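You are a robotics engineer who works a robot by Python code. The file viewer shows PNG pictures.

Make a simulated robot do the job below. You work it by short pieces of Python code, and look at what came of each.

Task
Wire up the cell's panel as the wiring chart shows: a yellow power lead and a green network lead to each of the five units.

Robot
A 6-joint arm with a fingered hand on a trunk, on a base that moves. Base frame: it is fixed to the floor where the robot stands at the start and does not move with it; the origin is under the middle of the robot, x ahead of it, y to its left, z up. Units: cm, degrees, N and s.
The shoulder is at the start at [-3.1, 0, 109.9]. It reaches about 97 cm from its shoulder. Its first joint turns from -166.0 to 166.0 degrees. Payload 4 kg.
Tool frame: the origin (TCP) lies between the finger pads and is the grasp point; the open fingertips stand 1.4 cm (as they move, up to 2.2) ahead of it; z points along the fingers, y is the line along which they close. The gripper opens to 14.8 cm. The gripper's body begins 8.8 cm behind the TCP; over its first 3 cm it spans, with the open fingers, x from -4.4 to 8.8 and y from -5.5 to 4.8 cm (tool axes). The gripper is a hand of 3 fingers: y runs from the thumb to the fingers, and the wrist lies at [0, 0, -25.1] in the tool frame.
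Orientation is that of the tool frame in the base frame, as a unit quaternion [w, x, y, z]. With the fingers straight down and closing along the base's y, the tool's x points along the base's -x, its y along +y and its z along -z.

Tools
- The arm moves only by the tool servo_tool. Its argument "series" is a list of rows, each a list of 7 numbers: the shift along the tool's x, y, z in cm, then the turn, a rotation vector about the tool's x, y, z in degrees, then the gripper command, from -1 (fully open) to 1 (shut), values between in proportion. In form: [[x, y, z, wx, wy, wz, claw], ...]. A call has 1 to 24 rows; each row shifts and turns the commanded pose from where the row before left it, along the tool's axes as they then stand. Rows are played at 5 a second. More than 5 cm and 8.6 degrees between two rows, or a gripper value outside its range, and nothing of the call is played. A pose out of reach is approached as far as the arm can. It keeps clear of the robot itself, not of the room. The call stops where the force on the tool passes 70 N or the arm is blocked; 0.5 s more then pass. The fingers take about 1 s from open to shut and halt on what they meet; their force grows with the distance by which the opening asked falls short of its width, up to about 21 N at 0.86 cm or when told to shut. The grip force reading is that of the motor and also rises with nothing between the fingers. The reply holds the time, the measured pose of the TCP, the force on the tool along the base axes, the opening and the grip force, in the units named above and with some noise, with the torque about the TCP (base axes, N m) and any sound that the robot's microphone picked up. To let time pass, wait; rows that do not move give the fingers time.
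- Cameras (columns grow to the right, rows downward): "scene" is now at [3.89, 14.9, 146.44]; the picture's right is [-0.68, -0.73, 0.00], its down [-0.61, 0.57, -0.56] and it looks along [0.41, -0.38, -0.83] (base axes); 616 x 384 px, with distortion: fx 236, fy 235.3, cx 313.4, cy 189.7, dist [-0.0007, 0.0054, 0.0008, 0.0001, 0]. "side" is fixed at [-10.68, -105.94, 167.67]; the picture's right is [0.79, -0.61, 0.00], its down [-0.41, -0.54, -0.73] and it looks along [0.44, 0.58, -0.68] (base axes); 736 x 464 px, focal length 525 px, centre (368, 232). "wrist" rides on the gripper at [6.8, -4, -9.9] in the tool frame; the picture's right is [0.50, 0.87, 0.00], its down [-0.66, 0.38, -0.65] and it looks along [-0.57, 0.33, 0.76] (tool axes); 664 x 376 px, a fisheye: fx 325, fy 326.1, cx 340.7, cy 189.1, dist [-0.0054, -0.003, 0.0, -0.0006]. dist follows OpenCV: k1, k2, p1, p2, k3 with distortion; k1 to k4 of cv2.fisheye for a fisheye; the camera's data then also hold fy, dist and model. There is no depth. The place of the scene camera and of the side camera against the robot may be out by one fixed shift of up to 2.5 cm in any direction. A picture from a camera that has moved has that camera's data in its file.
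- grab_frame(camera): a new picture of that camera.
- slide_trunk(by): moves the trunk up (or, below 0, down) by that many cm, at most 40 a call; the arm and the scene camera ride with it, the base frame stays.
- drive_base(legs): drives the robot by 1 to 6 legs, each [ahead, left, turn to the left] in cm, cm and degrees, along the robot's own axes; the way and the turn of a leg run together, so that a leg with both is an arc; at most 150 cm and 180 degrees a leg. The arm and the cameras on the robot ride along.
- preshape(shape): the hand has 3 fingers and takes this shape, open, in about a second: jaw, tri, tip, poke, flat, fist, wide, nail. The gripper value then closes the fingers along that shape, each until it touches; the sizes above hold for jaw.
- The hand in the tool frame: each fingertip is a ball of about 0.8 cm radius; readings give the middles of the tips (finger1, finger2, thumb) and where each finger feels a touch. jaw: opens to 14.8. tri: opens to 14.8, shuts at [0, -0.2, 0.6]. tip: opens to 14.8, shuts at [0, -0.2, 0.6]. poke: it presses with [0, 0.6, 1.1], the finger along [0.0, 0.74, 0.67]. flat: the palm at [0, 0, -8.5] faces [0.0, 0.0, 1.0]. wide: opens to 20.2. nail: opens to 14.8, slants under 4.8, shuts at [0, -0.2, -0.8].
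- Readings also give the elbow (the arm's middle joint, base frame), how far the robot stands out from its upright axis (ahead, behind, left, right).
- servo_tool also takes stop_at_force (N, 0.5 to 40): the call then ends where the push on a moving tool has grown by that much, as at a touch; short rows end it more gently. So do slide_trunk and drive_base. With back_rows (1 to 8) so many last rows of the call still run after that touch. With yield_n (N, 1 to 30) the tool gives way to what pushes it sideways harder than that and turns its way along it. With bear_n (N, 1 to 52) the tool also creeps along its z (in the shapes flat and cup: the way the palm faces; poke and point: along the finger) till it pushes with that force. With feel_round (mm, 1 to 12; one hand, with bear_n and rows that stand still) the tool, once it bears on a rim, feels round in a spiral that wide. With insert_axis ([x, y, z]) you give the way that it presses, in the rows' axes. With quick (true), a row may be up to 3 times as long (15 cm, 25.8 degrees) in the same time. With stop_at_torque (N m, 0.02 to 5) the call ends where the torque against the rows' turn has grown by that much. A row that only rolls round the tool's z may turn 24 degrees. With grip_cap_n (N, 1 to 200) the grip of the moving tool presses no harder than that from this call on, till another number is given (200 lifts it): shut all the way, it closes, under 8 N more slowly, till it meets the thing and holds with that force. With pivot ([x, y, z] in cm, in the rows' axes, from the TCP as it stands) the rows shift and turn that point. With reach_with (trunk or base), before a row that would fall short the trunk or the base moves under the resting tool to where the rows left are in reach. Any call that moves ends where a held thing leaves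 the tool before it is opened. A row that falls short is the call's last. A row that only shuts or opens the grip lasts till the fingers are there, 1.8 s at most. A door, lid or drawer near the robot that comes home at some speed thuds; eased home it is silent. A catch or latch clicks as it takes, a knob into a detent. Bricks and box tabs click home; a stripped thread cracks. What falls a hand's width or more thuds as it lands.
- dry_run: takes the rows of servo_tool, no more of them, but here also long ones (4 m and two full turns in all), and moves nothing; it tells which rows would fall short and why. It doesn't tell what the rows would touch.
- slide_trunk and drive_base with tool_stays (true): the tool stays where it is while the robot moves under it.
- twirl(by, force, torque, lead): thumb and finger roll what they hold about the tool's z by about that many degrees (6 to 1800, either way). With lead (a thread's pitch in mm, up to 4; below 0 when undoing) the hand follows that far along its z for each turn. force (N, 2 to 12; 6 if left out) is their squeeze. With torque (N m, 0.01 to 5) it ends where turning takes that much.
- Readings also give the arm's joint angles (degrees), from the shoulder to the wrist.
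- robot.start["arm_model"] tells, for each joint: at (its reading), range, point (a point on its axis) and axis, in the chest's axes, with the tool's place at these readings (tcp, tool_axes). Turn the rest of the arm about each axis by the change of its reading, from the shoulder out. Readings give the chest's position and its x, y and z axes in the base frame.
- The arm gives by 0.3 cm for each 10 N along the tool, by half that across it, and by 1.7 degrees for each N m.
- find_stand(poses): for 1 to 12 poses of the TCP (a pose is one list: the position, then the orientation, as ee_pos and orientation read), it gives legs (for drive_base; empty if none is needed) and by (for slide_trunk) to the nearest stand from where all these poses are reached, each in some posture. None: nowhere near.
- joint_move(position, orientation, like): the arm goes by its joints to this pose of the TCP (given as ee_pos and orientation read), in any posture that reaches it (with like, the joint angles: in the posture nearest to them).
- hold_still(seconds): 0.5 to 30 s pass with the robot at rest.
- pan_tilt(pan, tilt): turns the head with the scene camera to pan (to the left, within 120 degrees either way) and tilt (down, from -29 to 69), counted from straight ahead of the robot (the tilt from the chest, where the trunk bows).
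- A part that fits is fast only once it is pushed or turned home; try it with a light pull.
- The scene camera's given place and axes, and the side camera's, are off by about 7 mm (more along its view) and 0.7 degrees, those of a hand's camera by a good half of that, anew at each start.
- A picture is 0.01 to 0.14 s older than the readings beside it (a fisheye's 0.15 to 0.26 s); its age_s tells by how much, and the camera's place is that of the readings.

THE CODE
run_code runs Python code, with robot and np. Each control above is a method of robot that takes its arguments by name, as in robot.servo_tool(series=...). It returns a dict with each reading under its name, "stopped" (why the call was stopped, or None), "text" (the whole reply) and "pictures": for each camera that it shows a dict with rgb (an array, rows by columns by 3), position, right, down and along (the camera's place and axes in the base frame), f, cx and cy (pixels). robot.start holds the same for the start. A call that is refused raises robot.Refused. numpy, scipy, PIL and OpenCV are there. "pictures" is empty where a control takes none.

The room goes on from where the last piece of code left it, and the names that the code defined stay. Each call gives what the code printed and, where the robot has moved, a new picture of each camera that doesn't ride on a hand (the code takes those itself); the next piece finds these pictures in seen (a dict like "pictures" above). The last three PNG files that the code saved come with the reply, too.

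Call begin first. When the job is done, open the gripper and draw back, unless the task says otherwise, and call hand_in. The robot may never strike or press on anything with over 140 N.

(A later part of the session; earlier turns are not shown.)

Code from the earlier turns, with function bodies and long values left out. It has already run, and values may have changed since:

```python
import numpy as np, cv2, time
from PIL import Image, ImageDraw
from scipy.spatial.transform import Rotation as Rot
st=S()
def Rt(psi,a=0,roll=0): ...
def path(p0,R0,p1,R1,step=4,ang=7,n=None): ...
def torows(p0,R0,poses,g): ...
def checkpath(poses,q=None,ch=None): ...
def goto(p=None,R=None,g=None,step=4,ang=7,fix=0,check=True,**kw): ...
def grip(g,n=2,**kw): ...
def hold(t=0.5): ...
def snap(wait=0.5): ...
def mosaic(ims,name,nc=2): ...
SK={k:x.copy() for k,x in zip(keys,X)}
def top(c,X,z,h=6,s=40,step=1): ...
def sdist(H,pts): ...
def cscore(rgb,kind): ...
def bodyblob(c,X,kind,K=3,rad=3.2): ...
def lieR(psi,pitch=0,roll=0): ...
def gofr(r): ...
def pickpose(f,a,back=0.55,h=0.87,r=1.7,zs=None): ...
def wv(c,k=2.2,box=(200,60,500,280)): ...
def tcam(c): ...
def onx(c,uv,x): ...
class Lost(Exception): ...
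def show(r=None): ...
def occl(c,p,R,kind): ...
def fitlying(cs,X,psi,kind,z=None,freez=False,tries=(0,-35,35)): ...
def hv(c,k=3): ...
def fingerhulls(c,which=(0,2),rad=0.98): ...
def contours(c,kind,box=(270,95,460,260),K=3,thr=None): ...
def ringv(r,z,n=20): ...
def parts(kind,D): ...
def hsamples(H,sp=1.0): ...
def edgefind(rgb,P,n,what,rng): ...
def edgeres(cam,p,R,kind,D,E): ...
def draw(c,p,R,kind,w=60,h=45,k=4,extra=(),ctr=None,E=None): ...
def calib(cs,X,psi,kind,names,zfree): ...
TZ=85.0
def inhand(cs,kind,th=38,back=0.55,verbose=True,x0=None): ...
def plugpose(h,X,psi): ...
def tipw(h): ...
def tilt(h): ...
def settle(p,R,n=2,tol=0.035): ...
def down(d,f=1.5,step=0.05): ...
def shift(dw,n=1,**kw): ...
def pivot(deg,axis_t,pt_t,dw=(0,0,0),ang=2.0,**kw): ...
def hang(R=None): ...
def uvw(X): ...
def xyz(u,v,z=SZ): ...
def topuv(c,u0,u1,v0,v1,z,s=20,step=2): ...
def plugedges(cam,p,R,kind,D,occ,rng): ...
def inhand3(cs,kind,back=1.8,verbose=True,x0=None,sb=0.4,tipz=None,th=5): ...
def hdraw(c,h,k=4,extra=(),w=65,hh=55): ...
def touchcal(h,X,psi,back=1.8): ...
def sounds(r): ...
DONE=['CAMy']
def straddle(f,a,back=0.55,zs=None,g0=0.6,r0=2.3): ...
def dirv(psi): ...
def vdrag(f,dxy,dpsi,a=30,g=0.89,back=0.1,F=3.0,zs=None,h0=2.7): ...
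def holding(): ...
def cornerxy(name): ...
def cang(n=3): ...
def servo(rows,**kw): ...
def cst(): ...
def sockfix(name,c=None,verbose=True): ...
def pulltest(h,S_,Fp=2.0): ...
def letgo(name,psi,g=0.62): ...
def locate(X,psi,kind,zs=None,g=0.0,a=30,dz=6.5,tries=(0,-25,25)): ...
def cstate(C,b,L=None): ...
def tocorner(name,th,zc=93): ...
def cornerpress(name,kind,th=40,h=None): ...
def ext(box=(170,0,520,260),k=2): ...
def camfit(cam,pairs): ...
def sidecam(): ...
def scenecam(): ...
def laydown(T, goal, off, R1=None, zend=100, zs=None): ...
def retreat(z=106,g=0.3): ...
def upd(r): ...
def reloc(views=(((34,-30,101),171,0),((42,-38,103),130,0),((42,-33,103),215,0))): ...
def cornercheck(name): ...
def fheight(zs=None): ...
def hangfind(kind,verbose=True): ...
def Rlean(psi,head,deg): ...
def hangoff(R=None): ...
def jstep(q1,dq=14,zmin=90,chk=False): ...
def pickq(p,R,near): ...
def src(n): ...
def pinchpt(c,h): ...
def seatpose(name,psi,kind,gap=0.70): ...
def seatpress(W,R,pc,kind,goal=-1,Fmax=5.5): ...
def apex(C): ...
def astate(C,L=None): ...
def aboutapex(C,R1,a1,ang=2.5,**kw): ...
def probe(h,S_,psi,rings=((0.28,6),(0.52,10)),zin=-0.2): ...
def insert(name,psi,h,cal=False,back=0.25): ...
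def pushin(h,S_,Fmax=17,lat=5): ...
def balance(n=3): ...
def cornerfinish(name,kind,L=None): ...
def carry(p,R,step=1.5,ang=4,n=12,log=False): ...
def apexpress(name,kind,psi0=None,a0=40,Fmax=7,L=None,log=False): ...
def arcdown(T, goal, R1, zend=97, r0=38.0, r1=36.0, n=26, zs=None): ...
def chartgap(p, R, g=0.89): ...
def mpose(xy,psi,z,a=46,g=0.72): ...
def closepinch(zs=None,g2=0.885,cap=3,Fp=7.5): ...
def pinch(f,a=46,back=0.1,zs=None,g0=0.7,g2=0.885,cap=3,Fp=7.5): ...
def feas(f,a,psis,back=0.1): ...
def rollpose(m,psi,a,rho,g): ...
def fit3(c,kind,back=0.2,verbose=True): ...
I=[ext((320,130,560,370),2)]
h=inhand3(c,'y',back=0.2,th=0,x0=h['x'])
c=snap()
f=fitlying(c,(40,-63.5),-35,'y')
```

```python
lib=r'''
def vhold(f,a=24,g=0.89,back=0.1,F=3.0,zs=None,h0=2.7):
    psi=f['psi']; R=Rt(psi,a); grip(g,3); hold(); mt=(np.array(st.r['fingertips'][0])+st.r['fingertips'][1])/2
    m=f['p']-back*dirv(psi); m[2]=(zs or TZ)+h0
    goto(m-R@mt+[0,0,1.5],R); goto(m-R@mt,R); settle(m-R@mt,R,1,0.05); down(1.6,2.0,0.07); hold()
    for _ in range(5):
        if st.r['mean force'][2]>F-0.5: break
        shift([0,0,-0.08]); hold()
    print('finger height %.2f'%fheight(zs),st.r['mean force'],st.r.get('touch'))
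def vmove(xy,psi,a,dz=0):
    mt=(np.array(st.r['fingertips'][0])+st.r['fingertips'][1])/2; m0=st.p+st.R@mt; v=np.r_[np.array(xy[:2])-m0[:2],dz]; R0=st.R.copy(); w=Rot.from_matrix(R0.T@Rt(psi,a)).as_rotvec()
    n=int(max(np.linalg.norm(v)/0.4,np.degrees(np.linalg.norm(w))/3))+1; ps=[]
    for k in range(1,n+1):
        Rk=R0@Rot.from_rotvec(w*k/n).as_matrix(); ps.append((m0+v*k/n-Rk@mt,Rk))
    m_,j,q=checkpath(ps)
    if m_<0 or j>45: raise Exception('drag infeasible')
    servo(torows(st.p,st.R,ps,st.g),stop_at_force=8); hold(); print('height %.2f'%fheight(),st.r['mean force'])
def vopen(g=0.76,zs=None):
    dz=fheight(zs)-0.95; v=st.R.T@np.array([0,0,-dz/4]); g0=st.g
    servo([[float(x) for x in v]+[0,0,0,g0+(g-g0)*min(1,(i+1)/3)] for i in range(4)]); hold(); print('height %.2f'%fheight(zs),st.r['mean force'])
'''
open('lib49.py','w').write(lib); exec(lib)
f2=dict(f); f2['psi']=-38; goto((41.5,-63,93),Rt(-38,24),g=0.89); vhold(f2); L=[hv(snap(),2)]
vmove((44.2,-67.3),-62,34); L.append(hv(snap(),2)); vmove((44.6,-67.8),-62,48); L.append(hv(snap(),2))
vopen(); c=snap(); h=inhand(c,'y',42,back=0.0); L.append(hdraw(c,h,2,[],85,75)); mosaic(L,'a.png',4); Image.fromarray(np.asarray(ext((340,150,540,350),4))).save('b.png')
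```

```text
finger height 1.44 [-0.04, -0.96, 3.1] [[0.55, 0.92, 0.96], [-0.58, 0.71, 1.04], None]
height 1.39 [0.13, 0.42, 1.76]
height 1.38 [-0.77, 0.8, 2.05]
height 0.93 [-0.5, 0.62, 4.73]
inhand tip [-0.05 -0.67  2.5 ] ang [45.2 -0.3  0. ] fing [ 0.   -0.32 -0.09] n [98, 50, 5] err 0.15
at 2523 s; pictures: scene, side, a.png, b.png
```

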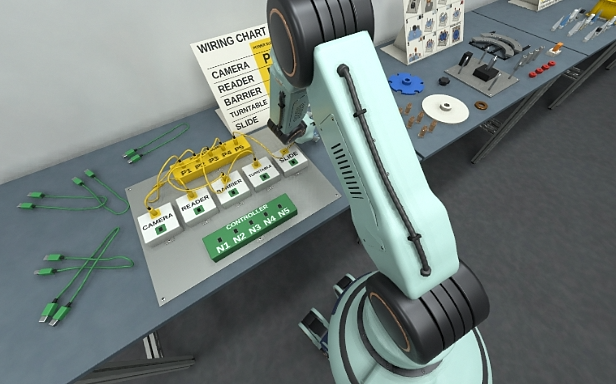

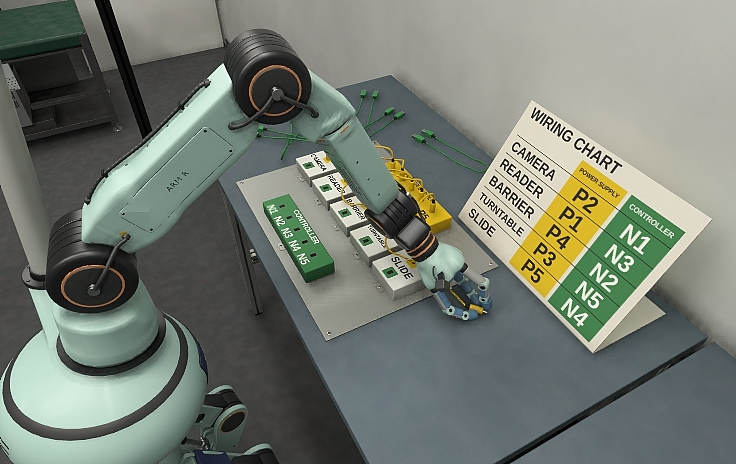

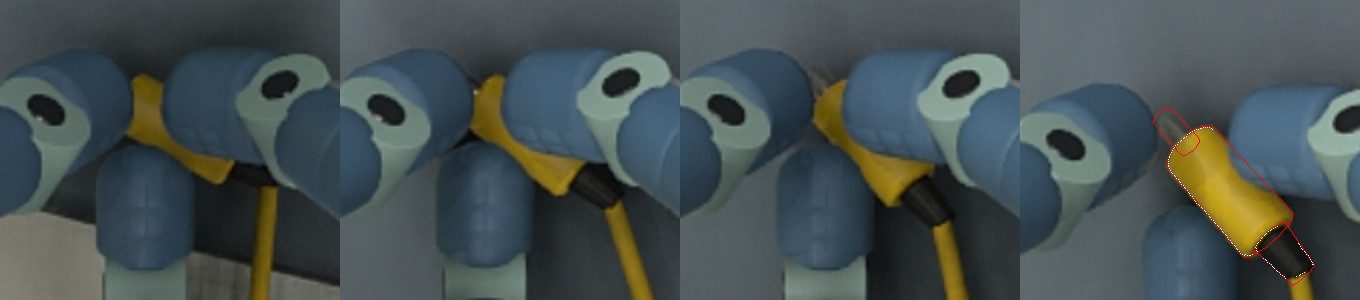

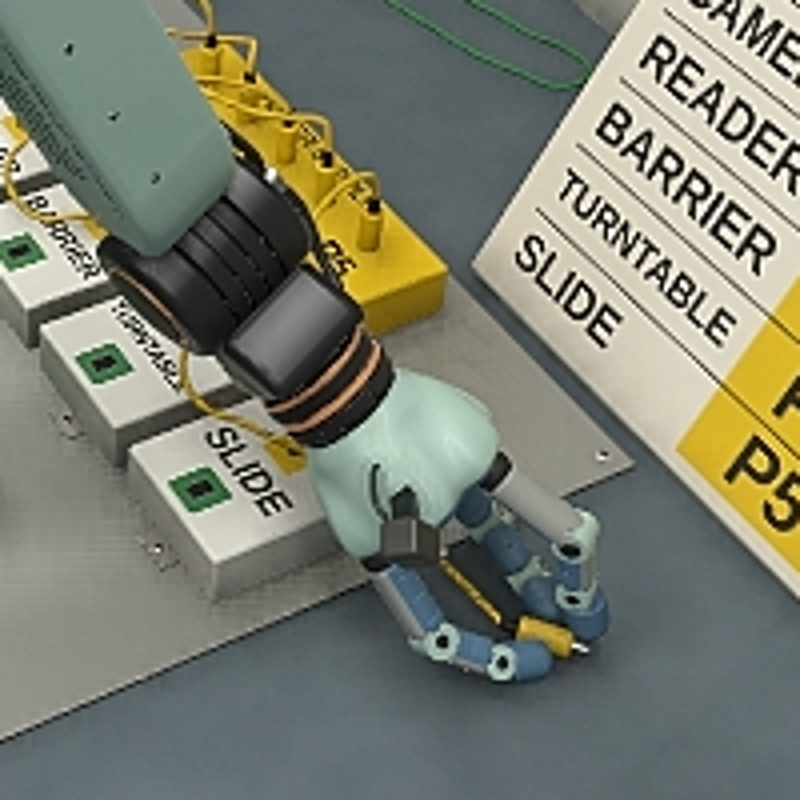

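```python
c=closepinch(Fp=5.5); h=inhand(c,'y',44,back=0.1); L=[hdraw(c,h,2,[],85,75)]; st.th=44
carry(st.p+[-0.5,1,4.3],st.R,0.7,3,4,'y')
try: h=apexpress('SLI_BR','y',-60,a0=44,L=L,log='y')
finally: Image.fromarray(np.asarray(ext((300,130,600,380),3))).save('b.png')
```

```text
pressed 0 height 0.85 [-0.42, 0.68, 5.72]
closed, height 0.92
p [ 44.64 -67.76  86.61] F [-0.35, 0.23, 1.89] w 1.63 gf 3.0 tips [[1.3, 0.45, 0.53], [-1.24, 0.46, 0.52], [-0.05, -1.33, 0.47]] {'touch': [[1.03, 0.84, 0.72], [-0.88, 0.81, 0.81], None]} 
p [ 44.65 -67.76  88.08] F [-0.54, -0.24, -0.28] w 1.62 gf 2.4 tips [[1.22, 0.58, 0.51], [-1.25, 0.61, 0.53], [-0.05, -1.33, 0.47]] {'touch': [[0.64, 0.74, 0.62], [-0.56, 0.58, 0.63], None]} 
inhand tip [-0.01 -0.84  2.42] ang [43.9  0.2  0. ] fing [ 0.   -0.29 -0.12] n [72, 21, 7] err 0.14
 at [ 44.4 -67.3  90.5] th 44 yaw 0 off 0.30 back 0.13 w 1.62 gf 3.0
 at [ 44.1 -66.8  92.3] th 46 yaw 0 off 0.31 back 0.13 w 1.62 gf 2.7
 at [ 43.3 -63.3  92.4] th 45 yaw 0 off 0.31 back 0.13 w 1.62 gf 3.1
 at [ 42.5 -59.6  92.4] th 45 yaw -0 off 0.32 back 0.13 w 1.62 gf 2.6
 at [ 42.1 -58.2  92.4] th 36 yaw -5 off 0.31 back 0.20 w 1.62 gf 2.8
apex [0.03 1.51 0.86] Ftool [-0.23  0.18  0.1 ] [True, True, False] 1.62 tips [1.22 0.58 0.51] [-0.05 -1.33  0.47]
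apex [0.08 1.31 0.62] Ftool [ 0.03 -0.89 -0.21] [True, True, False] 1.64 tips [1.24 0.52 0.58] [-0.05 -1.33  0.47]
apex [-0.09  0.86  0.37] Ftool [-0.22  0.11 -0.12] [True, True, False] 1.63 tips [1.29 0.59 0.44] [-0.05 -1.33  0.47]
apex [0.03 0.72 0.33] Ftool [ 0.14 -0.05 -0.03] [True, True, False] 1.57 tips [1.14 0.63 0.52] [ 0.   -1.27  0.51]
apex [0.07 0.61 0.38] Ftool [ 0.1  -0.55  0.19] [True, True, True] 1.56 tips [1.14 0.63 0.52] [ 0.   -1.4   0.47]
out 0.01 side 0.11 z 3.24 Fb 0.5 Fz -0.1 [True, True, True] 1.56
out 0.13 side 0.11 z 2.45 Fb 0.2 Fz 0.5 [True, True, True] 1.56
balance (array([-0.06, -0.13]), array([1.3 , 1.36, 1.4 ]))
p [ 42.94 -59.22  94.31] F [-0.04, 0.25, -0.44] w 1.4 gf 20.7 tips [[0.96, 0.46, 0.37], [-1.04, 0.53, 0.42], [0.01, -1.14, 0.37]] {'touch': [[0.61, 0.25, 0.44], [-0.57, 0.29, 0.41], [-0.05, -0.56, 0.44]]} 
balance (array([-0.05, -0.1 ]), array([1.06, 1.17, 1.14]))
fit3 tip [-0.12  0.03  3.14] ang [2.9 1.  0. ] n [34, 76, 0] err 0.47
at 2580 s; pictures: scene, side, a.png, b.png
```

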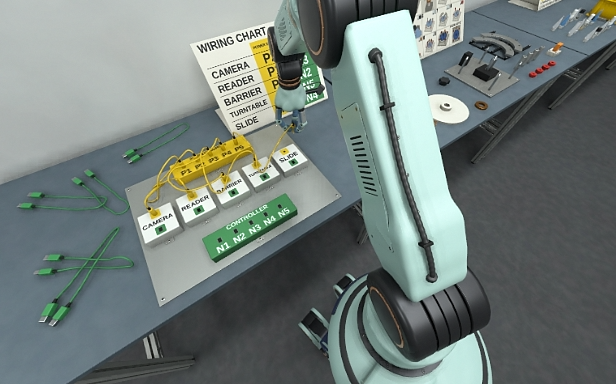

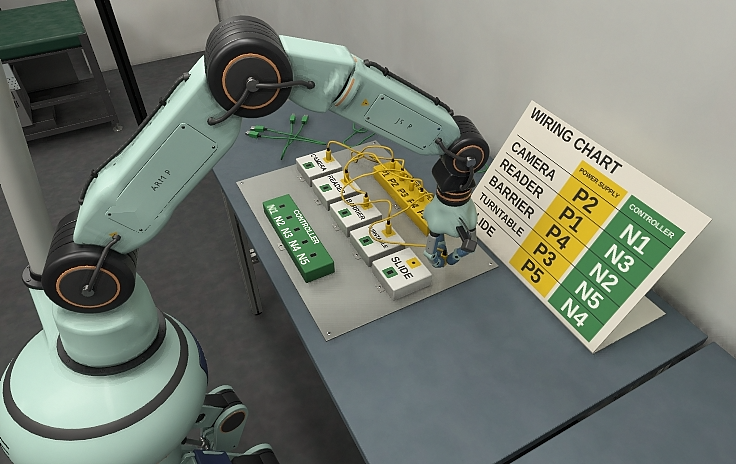

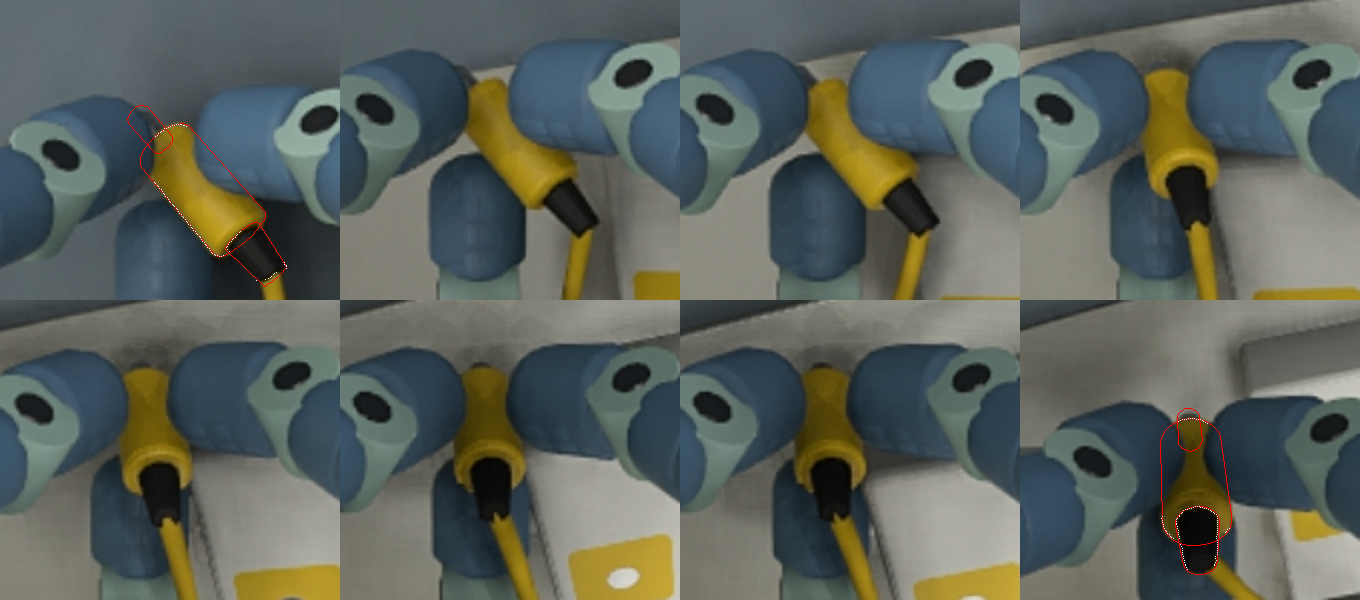

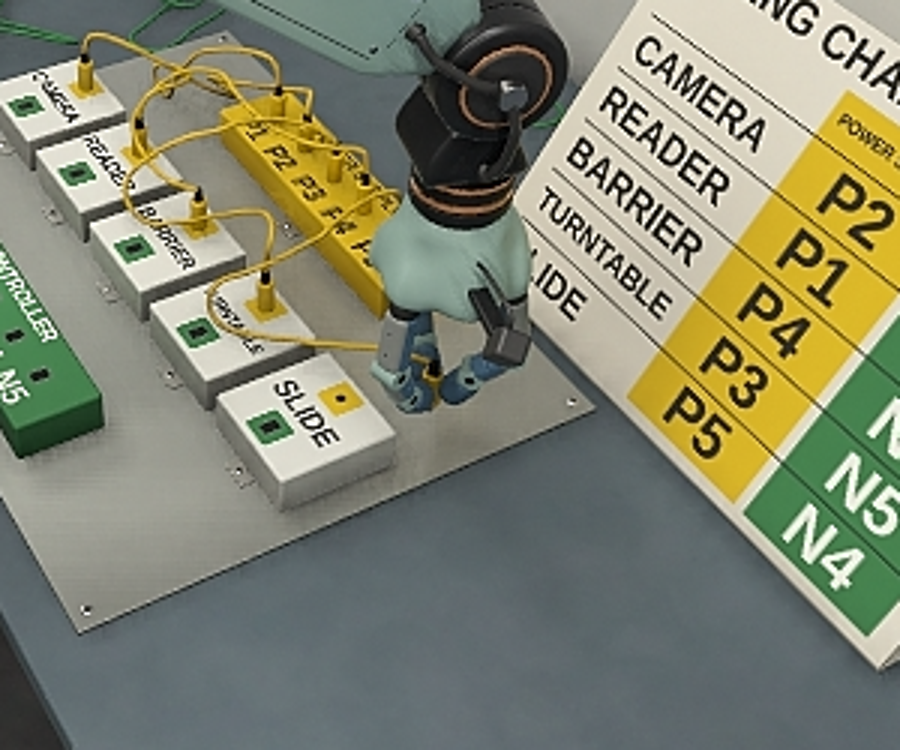

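```python
carry((44,-60,108),Rt(-80,0),1.5,4); carry((45,-64,116),Rt(-140,0),1.2,4); carry((46,-66,110),Rt(-190,0),1.0,4); I=[ext((340,90,580,350),2)]
carry((44,-60,102),Rt(-195,0),1.0,4); carry((41.5,-54,97),Rt(-195,0),1.0,4); I.append(ext((340,90,580,350),2)); mosaic(I,'b.png',2)
c=snap(); show(); h=inhand3(c,'y',back=0.3,th=0,x0=h['x']); mosaic([hdraw(c,h,3,[],85,75)],'a.png',1)
```

```text
p [ 41.47 -54.08  97.11] F [-0.08, 0.04, -0.13] w 1.4 gf 20.6 tips [[0.96, 0.46, 0.37], [-1.04, 0.53, 0.42], [0.01, -1.14, 0.37]] {'touch': [[0.56, 0.3, 0.36], [-0.58, 0.37, 0.38], [-0.03, -0.61, 0.4]]} 
inhand3 tip [-0.1   0.02  3.05] ang [2.6 0.6 0. ] fing [ 0.11 -0.19 -0.41] n [32, 67, 0] err 0.47
at 2596 s; pictures: scene, side, b.png, a.png
```

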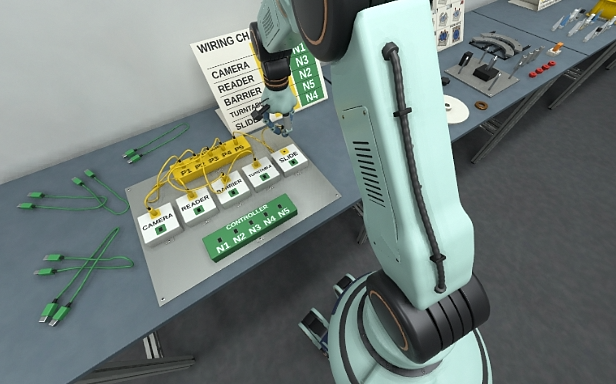

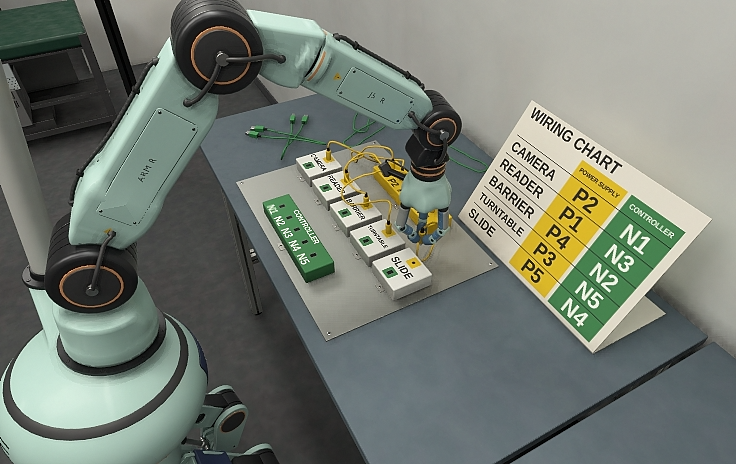

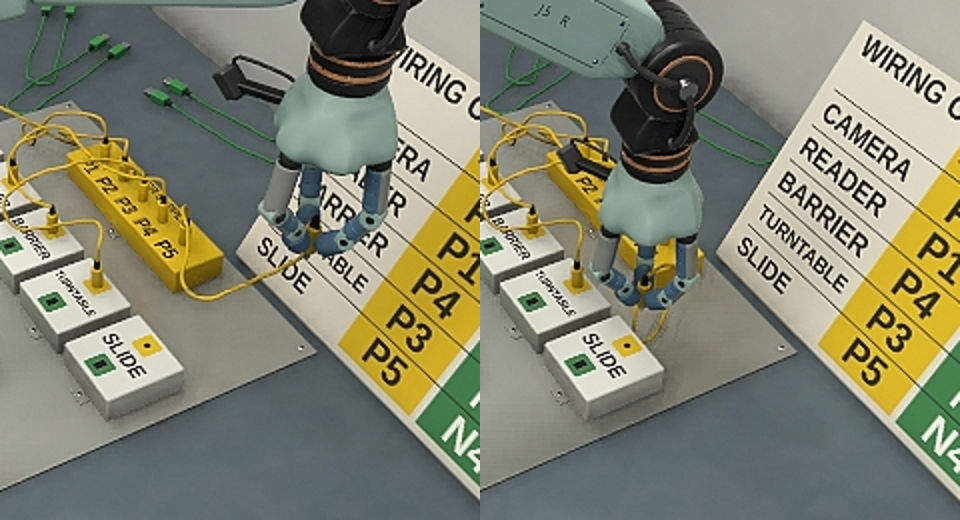

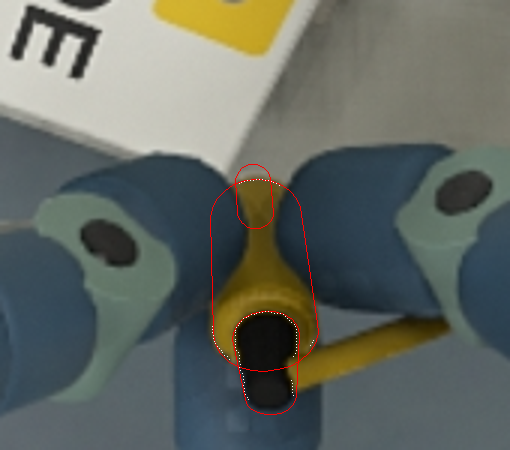

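```python
if insert('SLIy',-195,h): retreat(z=108)
goto((28,-50,112),Rt(-195,0)); Image.fromarray(np.asarray(ext((220,80,560,370),3))).save('b.png')
```

```text
socket seen off by [ 0.04 -0.02  0.  ]
first contact [ 0.14 -0.02 -0.24] [-1.05, 0.15, -0.36]
heard snap
[(-0.28, 1.4), (-0.28, 2.8), (-0.33, 3.7), (-0.47, 4.0), (-0.52, 5.8), (-0.56, 6.2), (-0.65, 8.0), (-0.65, 9.1), (-0.7, 10.1), (-0.79, 10.8), (-0.88, 9.0), (-0.97, 8.9), (-1.2, 8.9), (-1.2, 11.0), (-1.2, 13.1)] F [-1.24, 0.03, 13.11] ['snap']
pull [-0.1, -0.23, -2.01] rise 0.08
retreat [ 40.7  -53.15 107.9 ] [-0.02, -0.39, 0.16]
at 2635 s; pictures: scene, side, a.png, b.png
```

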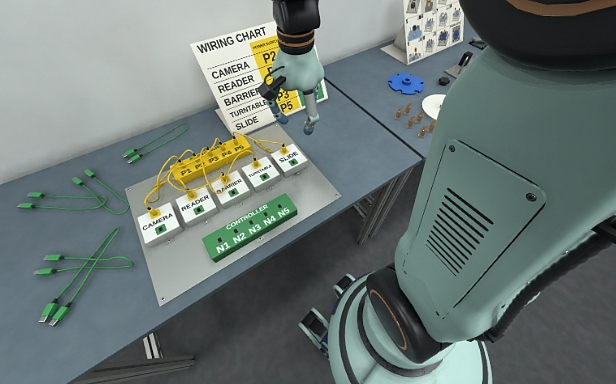

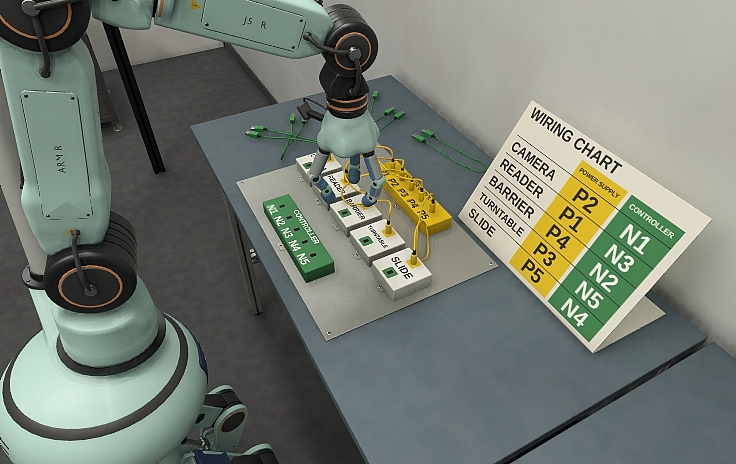

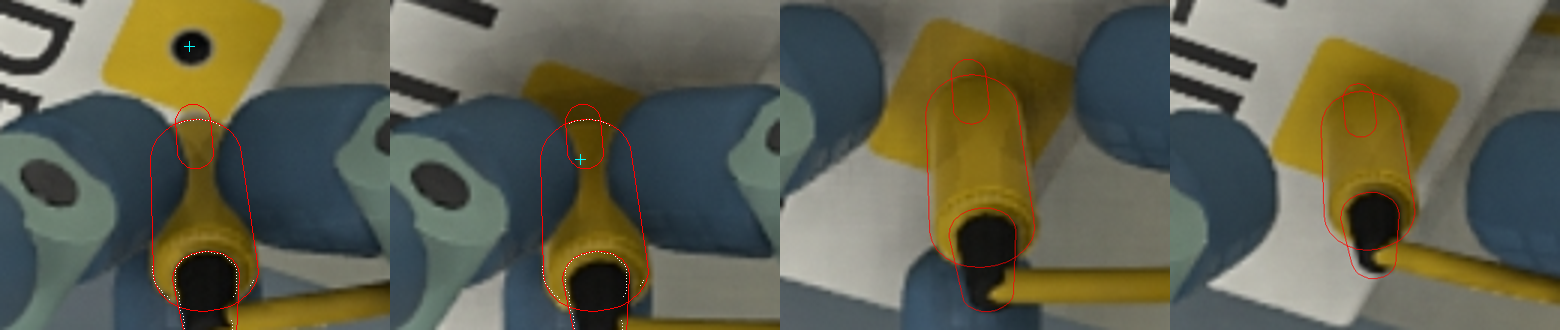

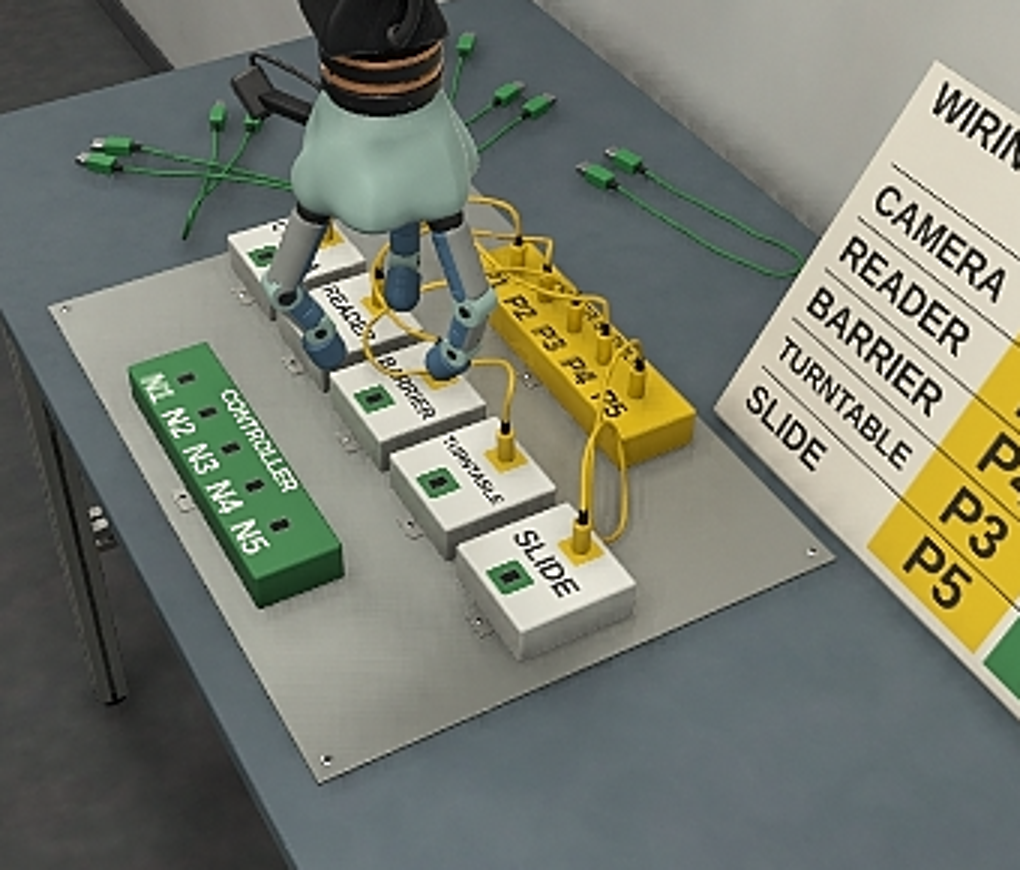

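```python
goto((25,-50,114),Rt(171,0)); r=upd(robot.drive_base(legs=[[6.4,38.4,0]])); print(r['stopped'],r['robot x, y, heading'],st.p)
reloc(views=(((31,-26,104),171,0),((33,-38,104),215,0),((33,-22,104),135,0)))
goto((46,8,108),Rt(120,0),g=-1); c=snap(); mosaic([top(c,(46,6),TZ+0.5,18,24,2)],'a.png',1)
```

```text
chest moved [ 6.3  38.26  0.08]
None [-1.18, 0.14, 0.1] [ 31.49 -11.69 113.99]
reloc n 21 shift [-0.02  0.14 -0.06] rot [-0.08 -0.01 -0.07] rms px 0.40
at 2653 s; pictures: scene, side, a.png
```

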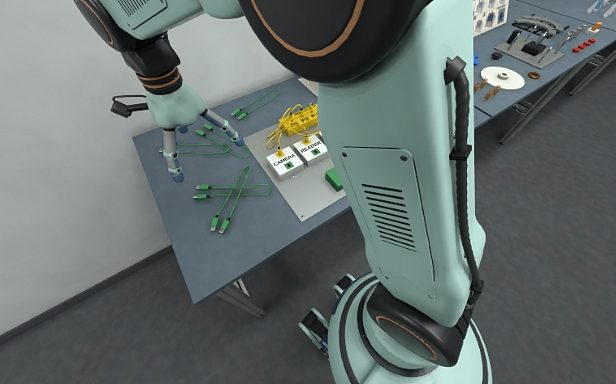

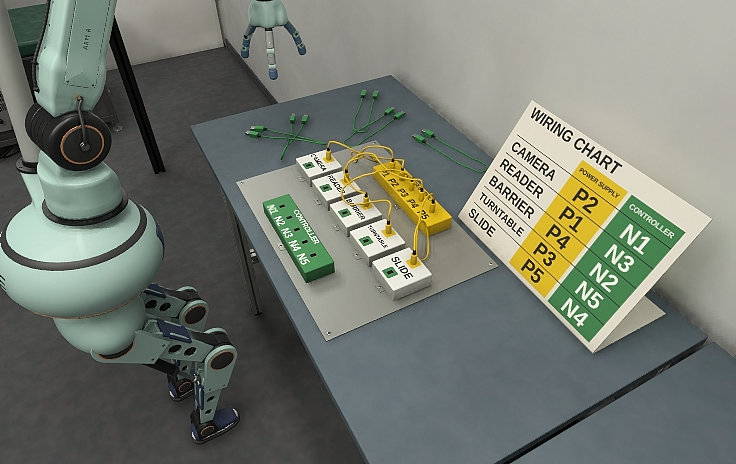

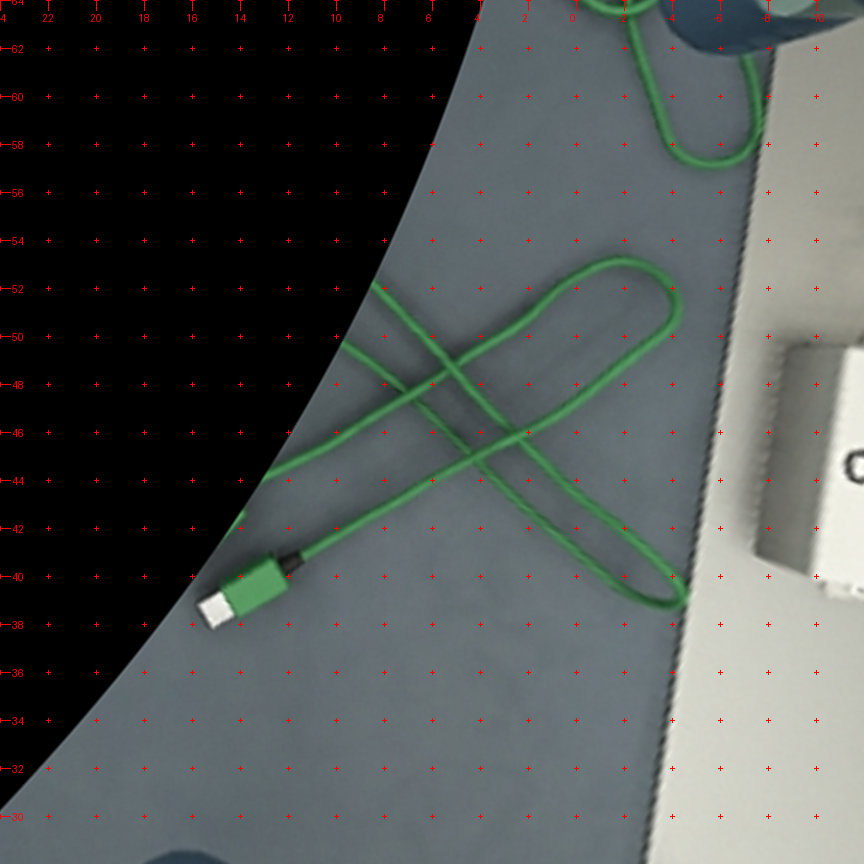

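```python
goto((45,8,99),Rt(215,5),g=-1); c1=snap(); goto((47,12,100),Rt(280,8),g=-1); c2=snap()
mosaic([top(c1,(46,6),TZ+0.4,13,34,2),top(c2,(46,6),TZ+0.4,13,34,2)],'a.png',2)
goto((50,5,106),Rt(170,0)); goto((64,2,103),Rlean(90,0,20)); c3=snap(); Image.fromarray(np.asarray(top(c3,(72,-6),TZ+0.4,22,22,2))).save('b.png')
```

```text
at 2666 s; pictures: scene, side, a.png, b.png
```

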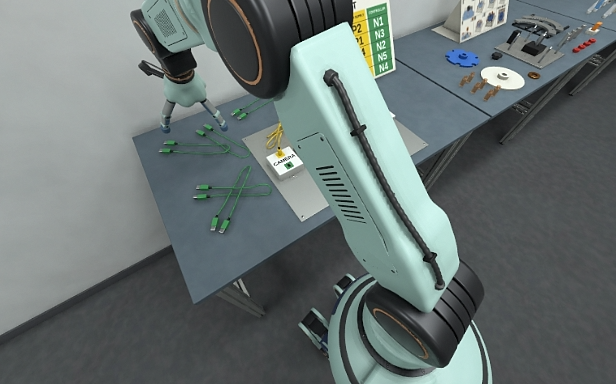

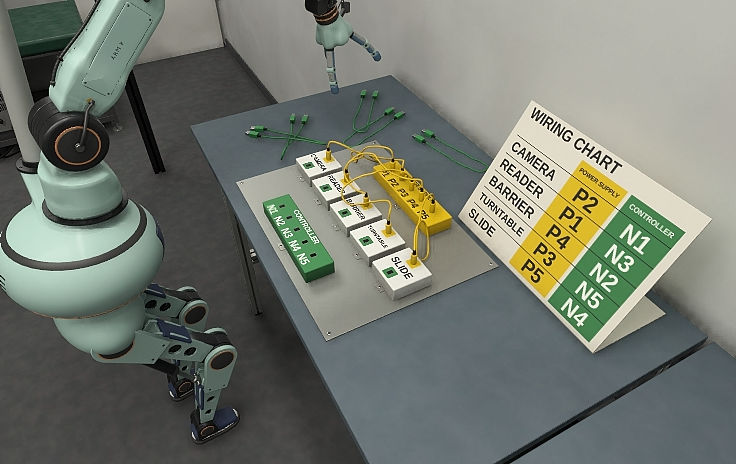

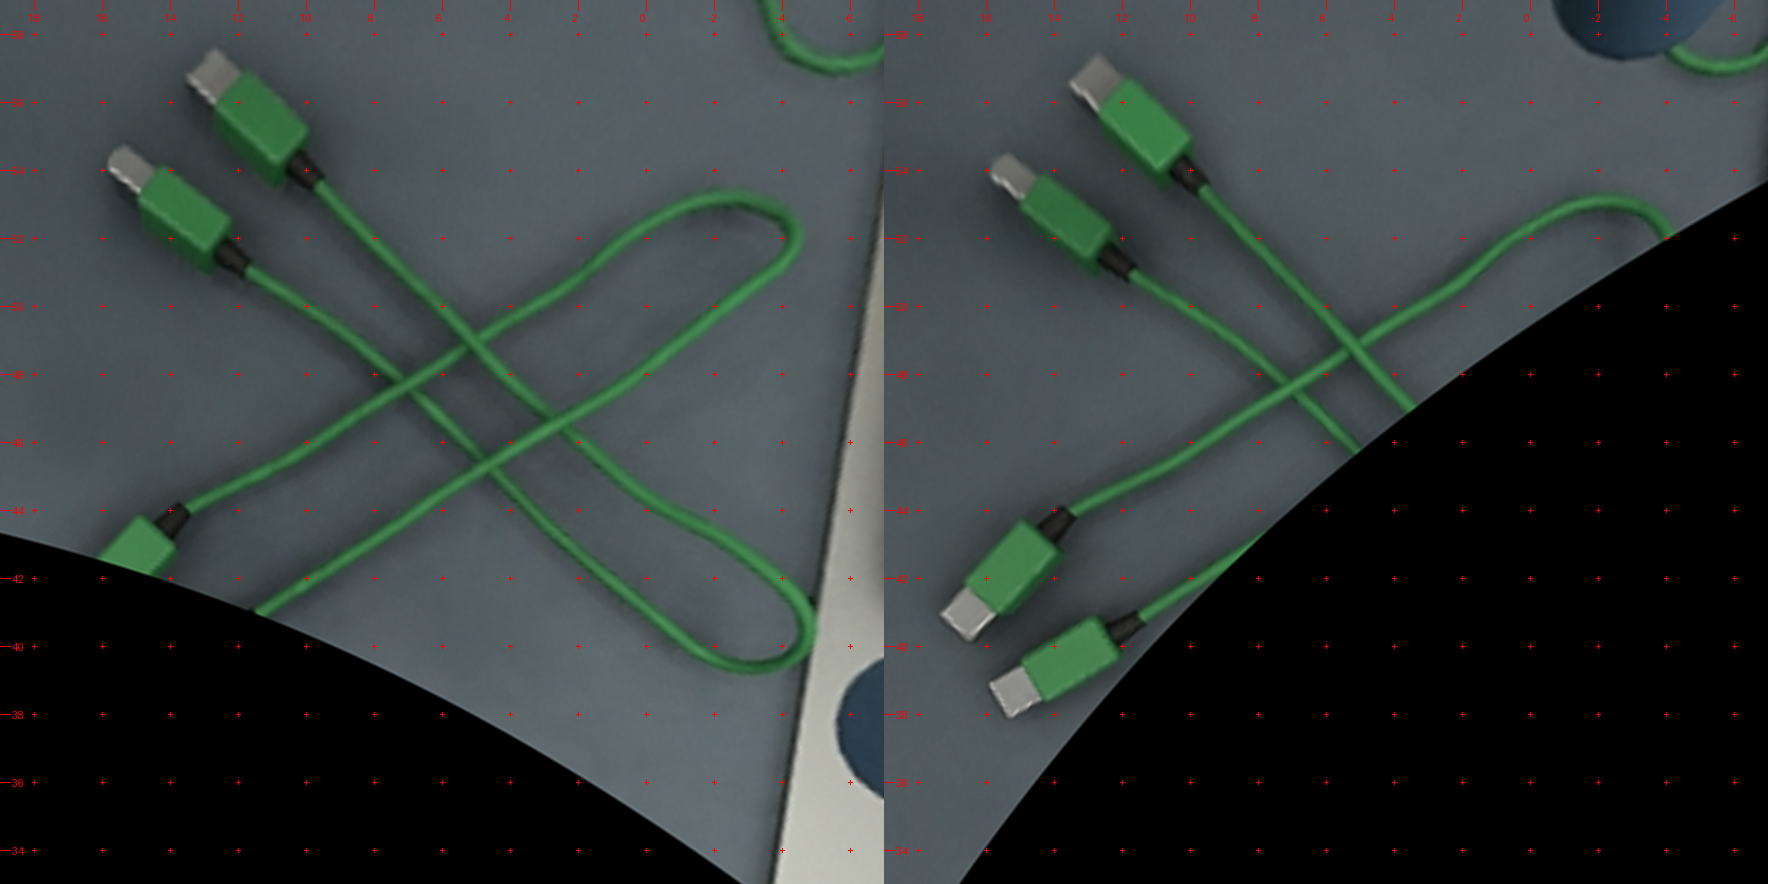

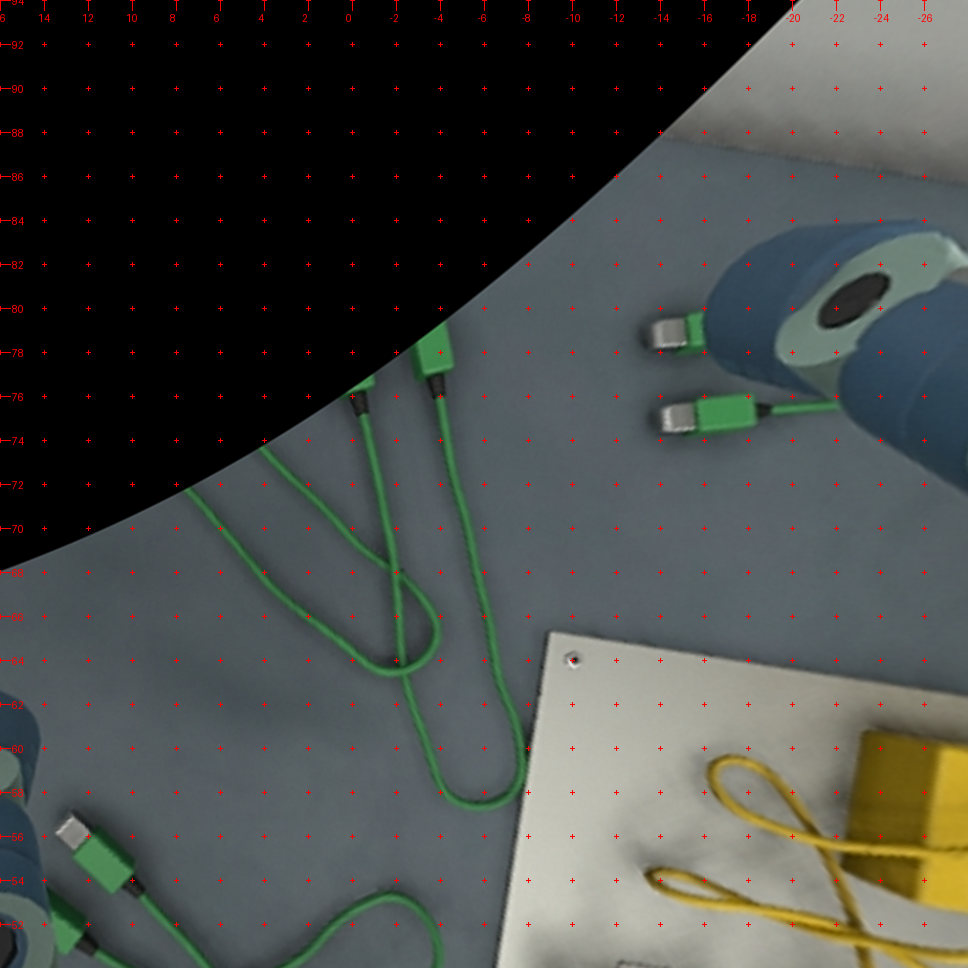

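```python
goto((48,8,102),Rt(120,10),g=0); f,c=locate((39.6,13.5),120,'g',g=-0.3,a=28,tries=(0,)); print(st.q)
Image.fromarray(np.asarray(draw(c,f['p'],f['R'],'g',85,75,3))).save('b.png')
vhold(f,a=26,back=0.0,h0=3.1); L=[hv(snap(),2)]
vmove(f['p']+dirv(210)*2.2,124,44); L.append(hv(snap(),2))
vopen(0.68); c=snap(); h=inhand(c,'g',46,back=0.0); L.append(hdraw(c,h,2,[],85,75)); mosaic(L,'a.png',3)
```

```text
plug [ 39.73  13.38 120.72] err 0.13 0.47
[ -4.1  26.8   0.  105.2  29.9  56.2  43.4]
finger height 2.04 [-0.09, -0.03, 2.87] [[0.87, 0.94, 1.5], [-0.56, 0.82, 1.5], None]
height 2.16 [0.71, -0.49, 3.32]
height 1.66 [-1.56, -3.11, 23.17]
inhand tip [-0.17 -0.92  2.49] ang [38.2 -0.5  0. ] fing [-0.   -0.12  0.01] n [0, 10, 0] err 0.67
at 2686 s; pictures: scene, side, b.png, a.png
```

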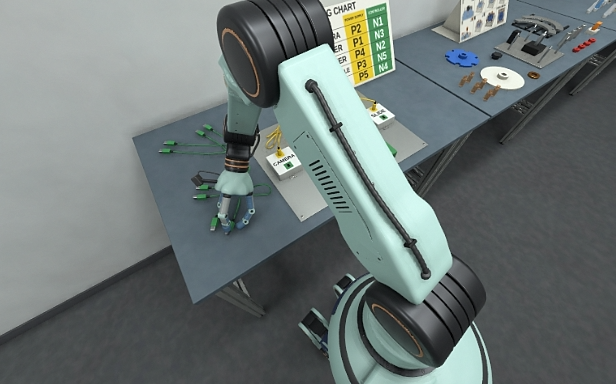

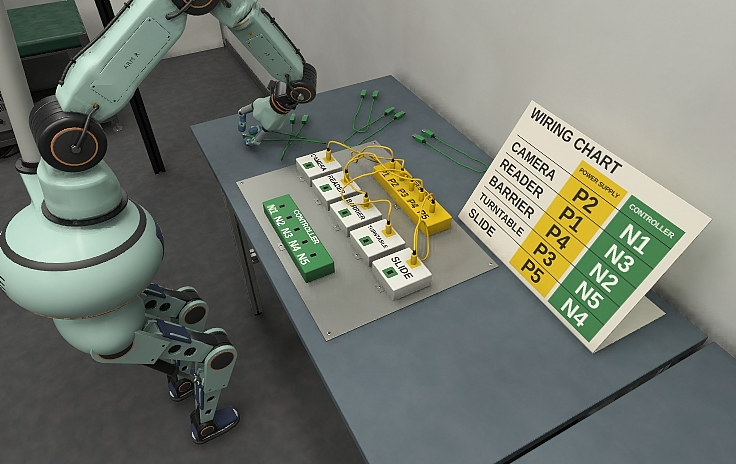

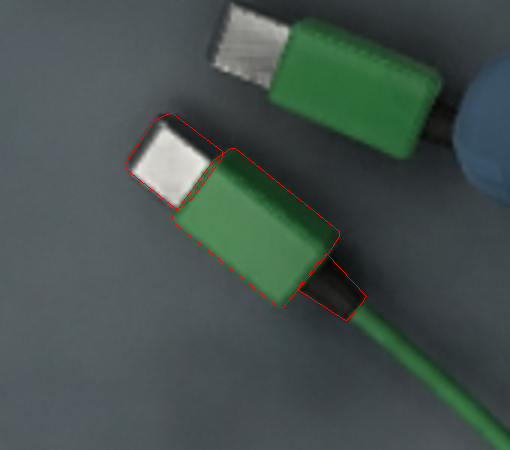

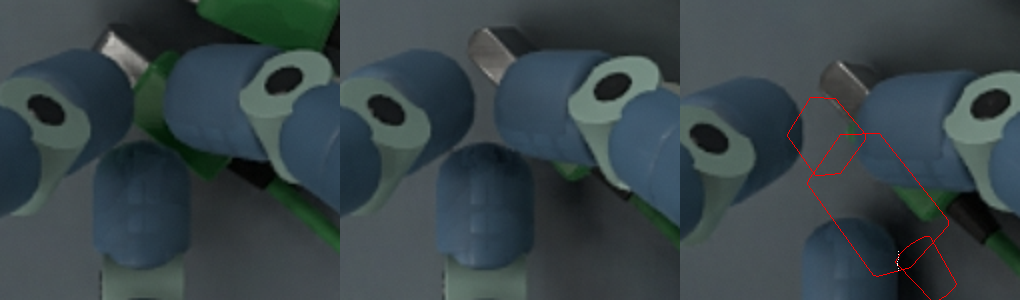

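```python
shift([0,0,2.5],4)
s=open('lib49.py').read().replace("for i in range(4)]); hold()","for i in range(4)],stop_at_force=6); hold()"); open('lib49.py','w').write(s); exec(s)
goto((38.5,13,92),Rt(122,28),g=-0.4); c=snap(); f=fitlying(c,(38.8,13),122,'g',tries=(0,)); print(f['x'],f['err'],f['e90'])
mosaic([top(c,(40,13),TZ+0.6,6,50,1),draw(c,f['p'],f['R'],'g',75,75,4)],'a.png',2)
```

```text
[ 37.43  11.79 134.7   85.61   0.     0.  ] 0.8419523167409011 1.179030730445783
at 2689 s; pictures: scene, side, a.png
```

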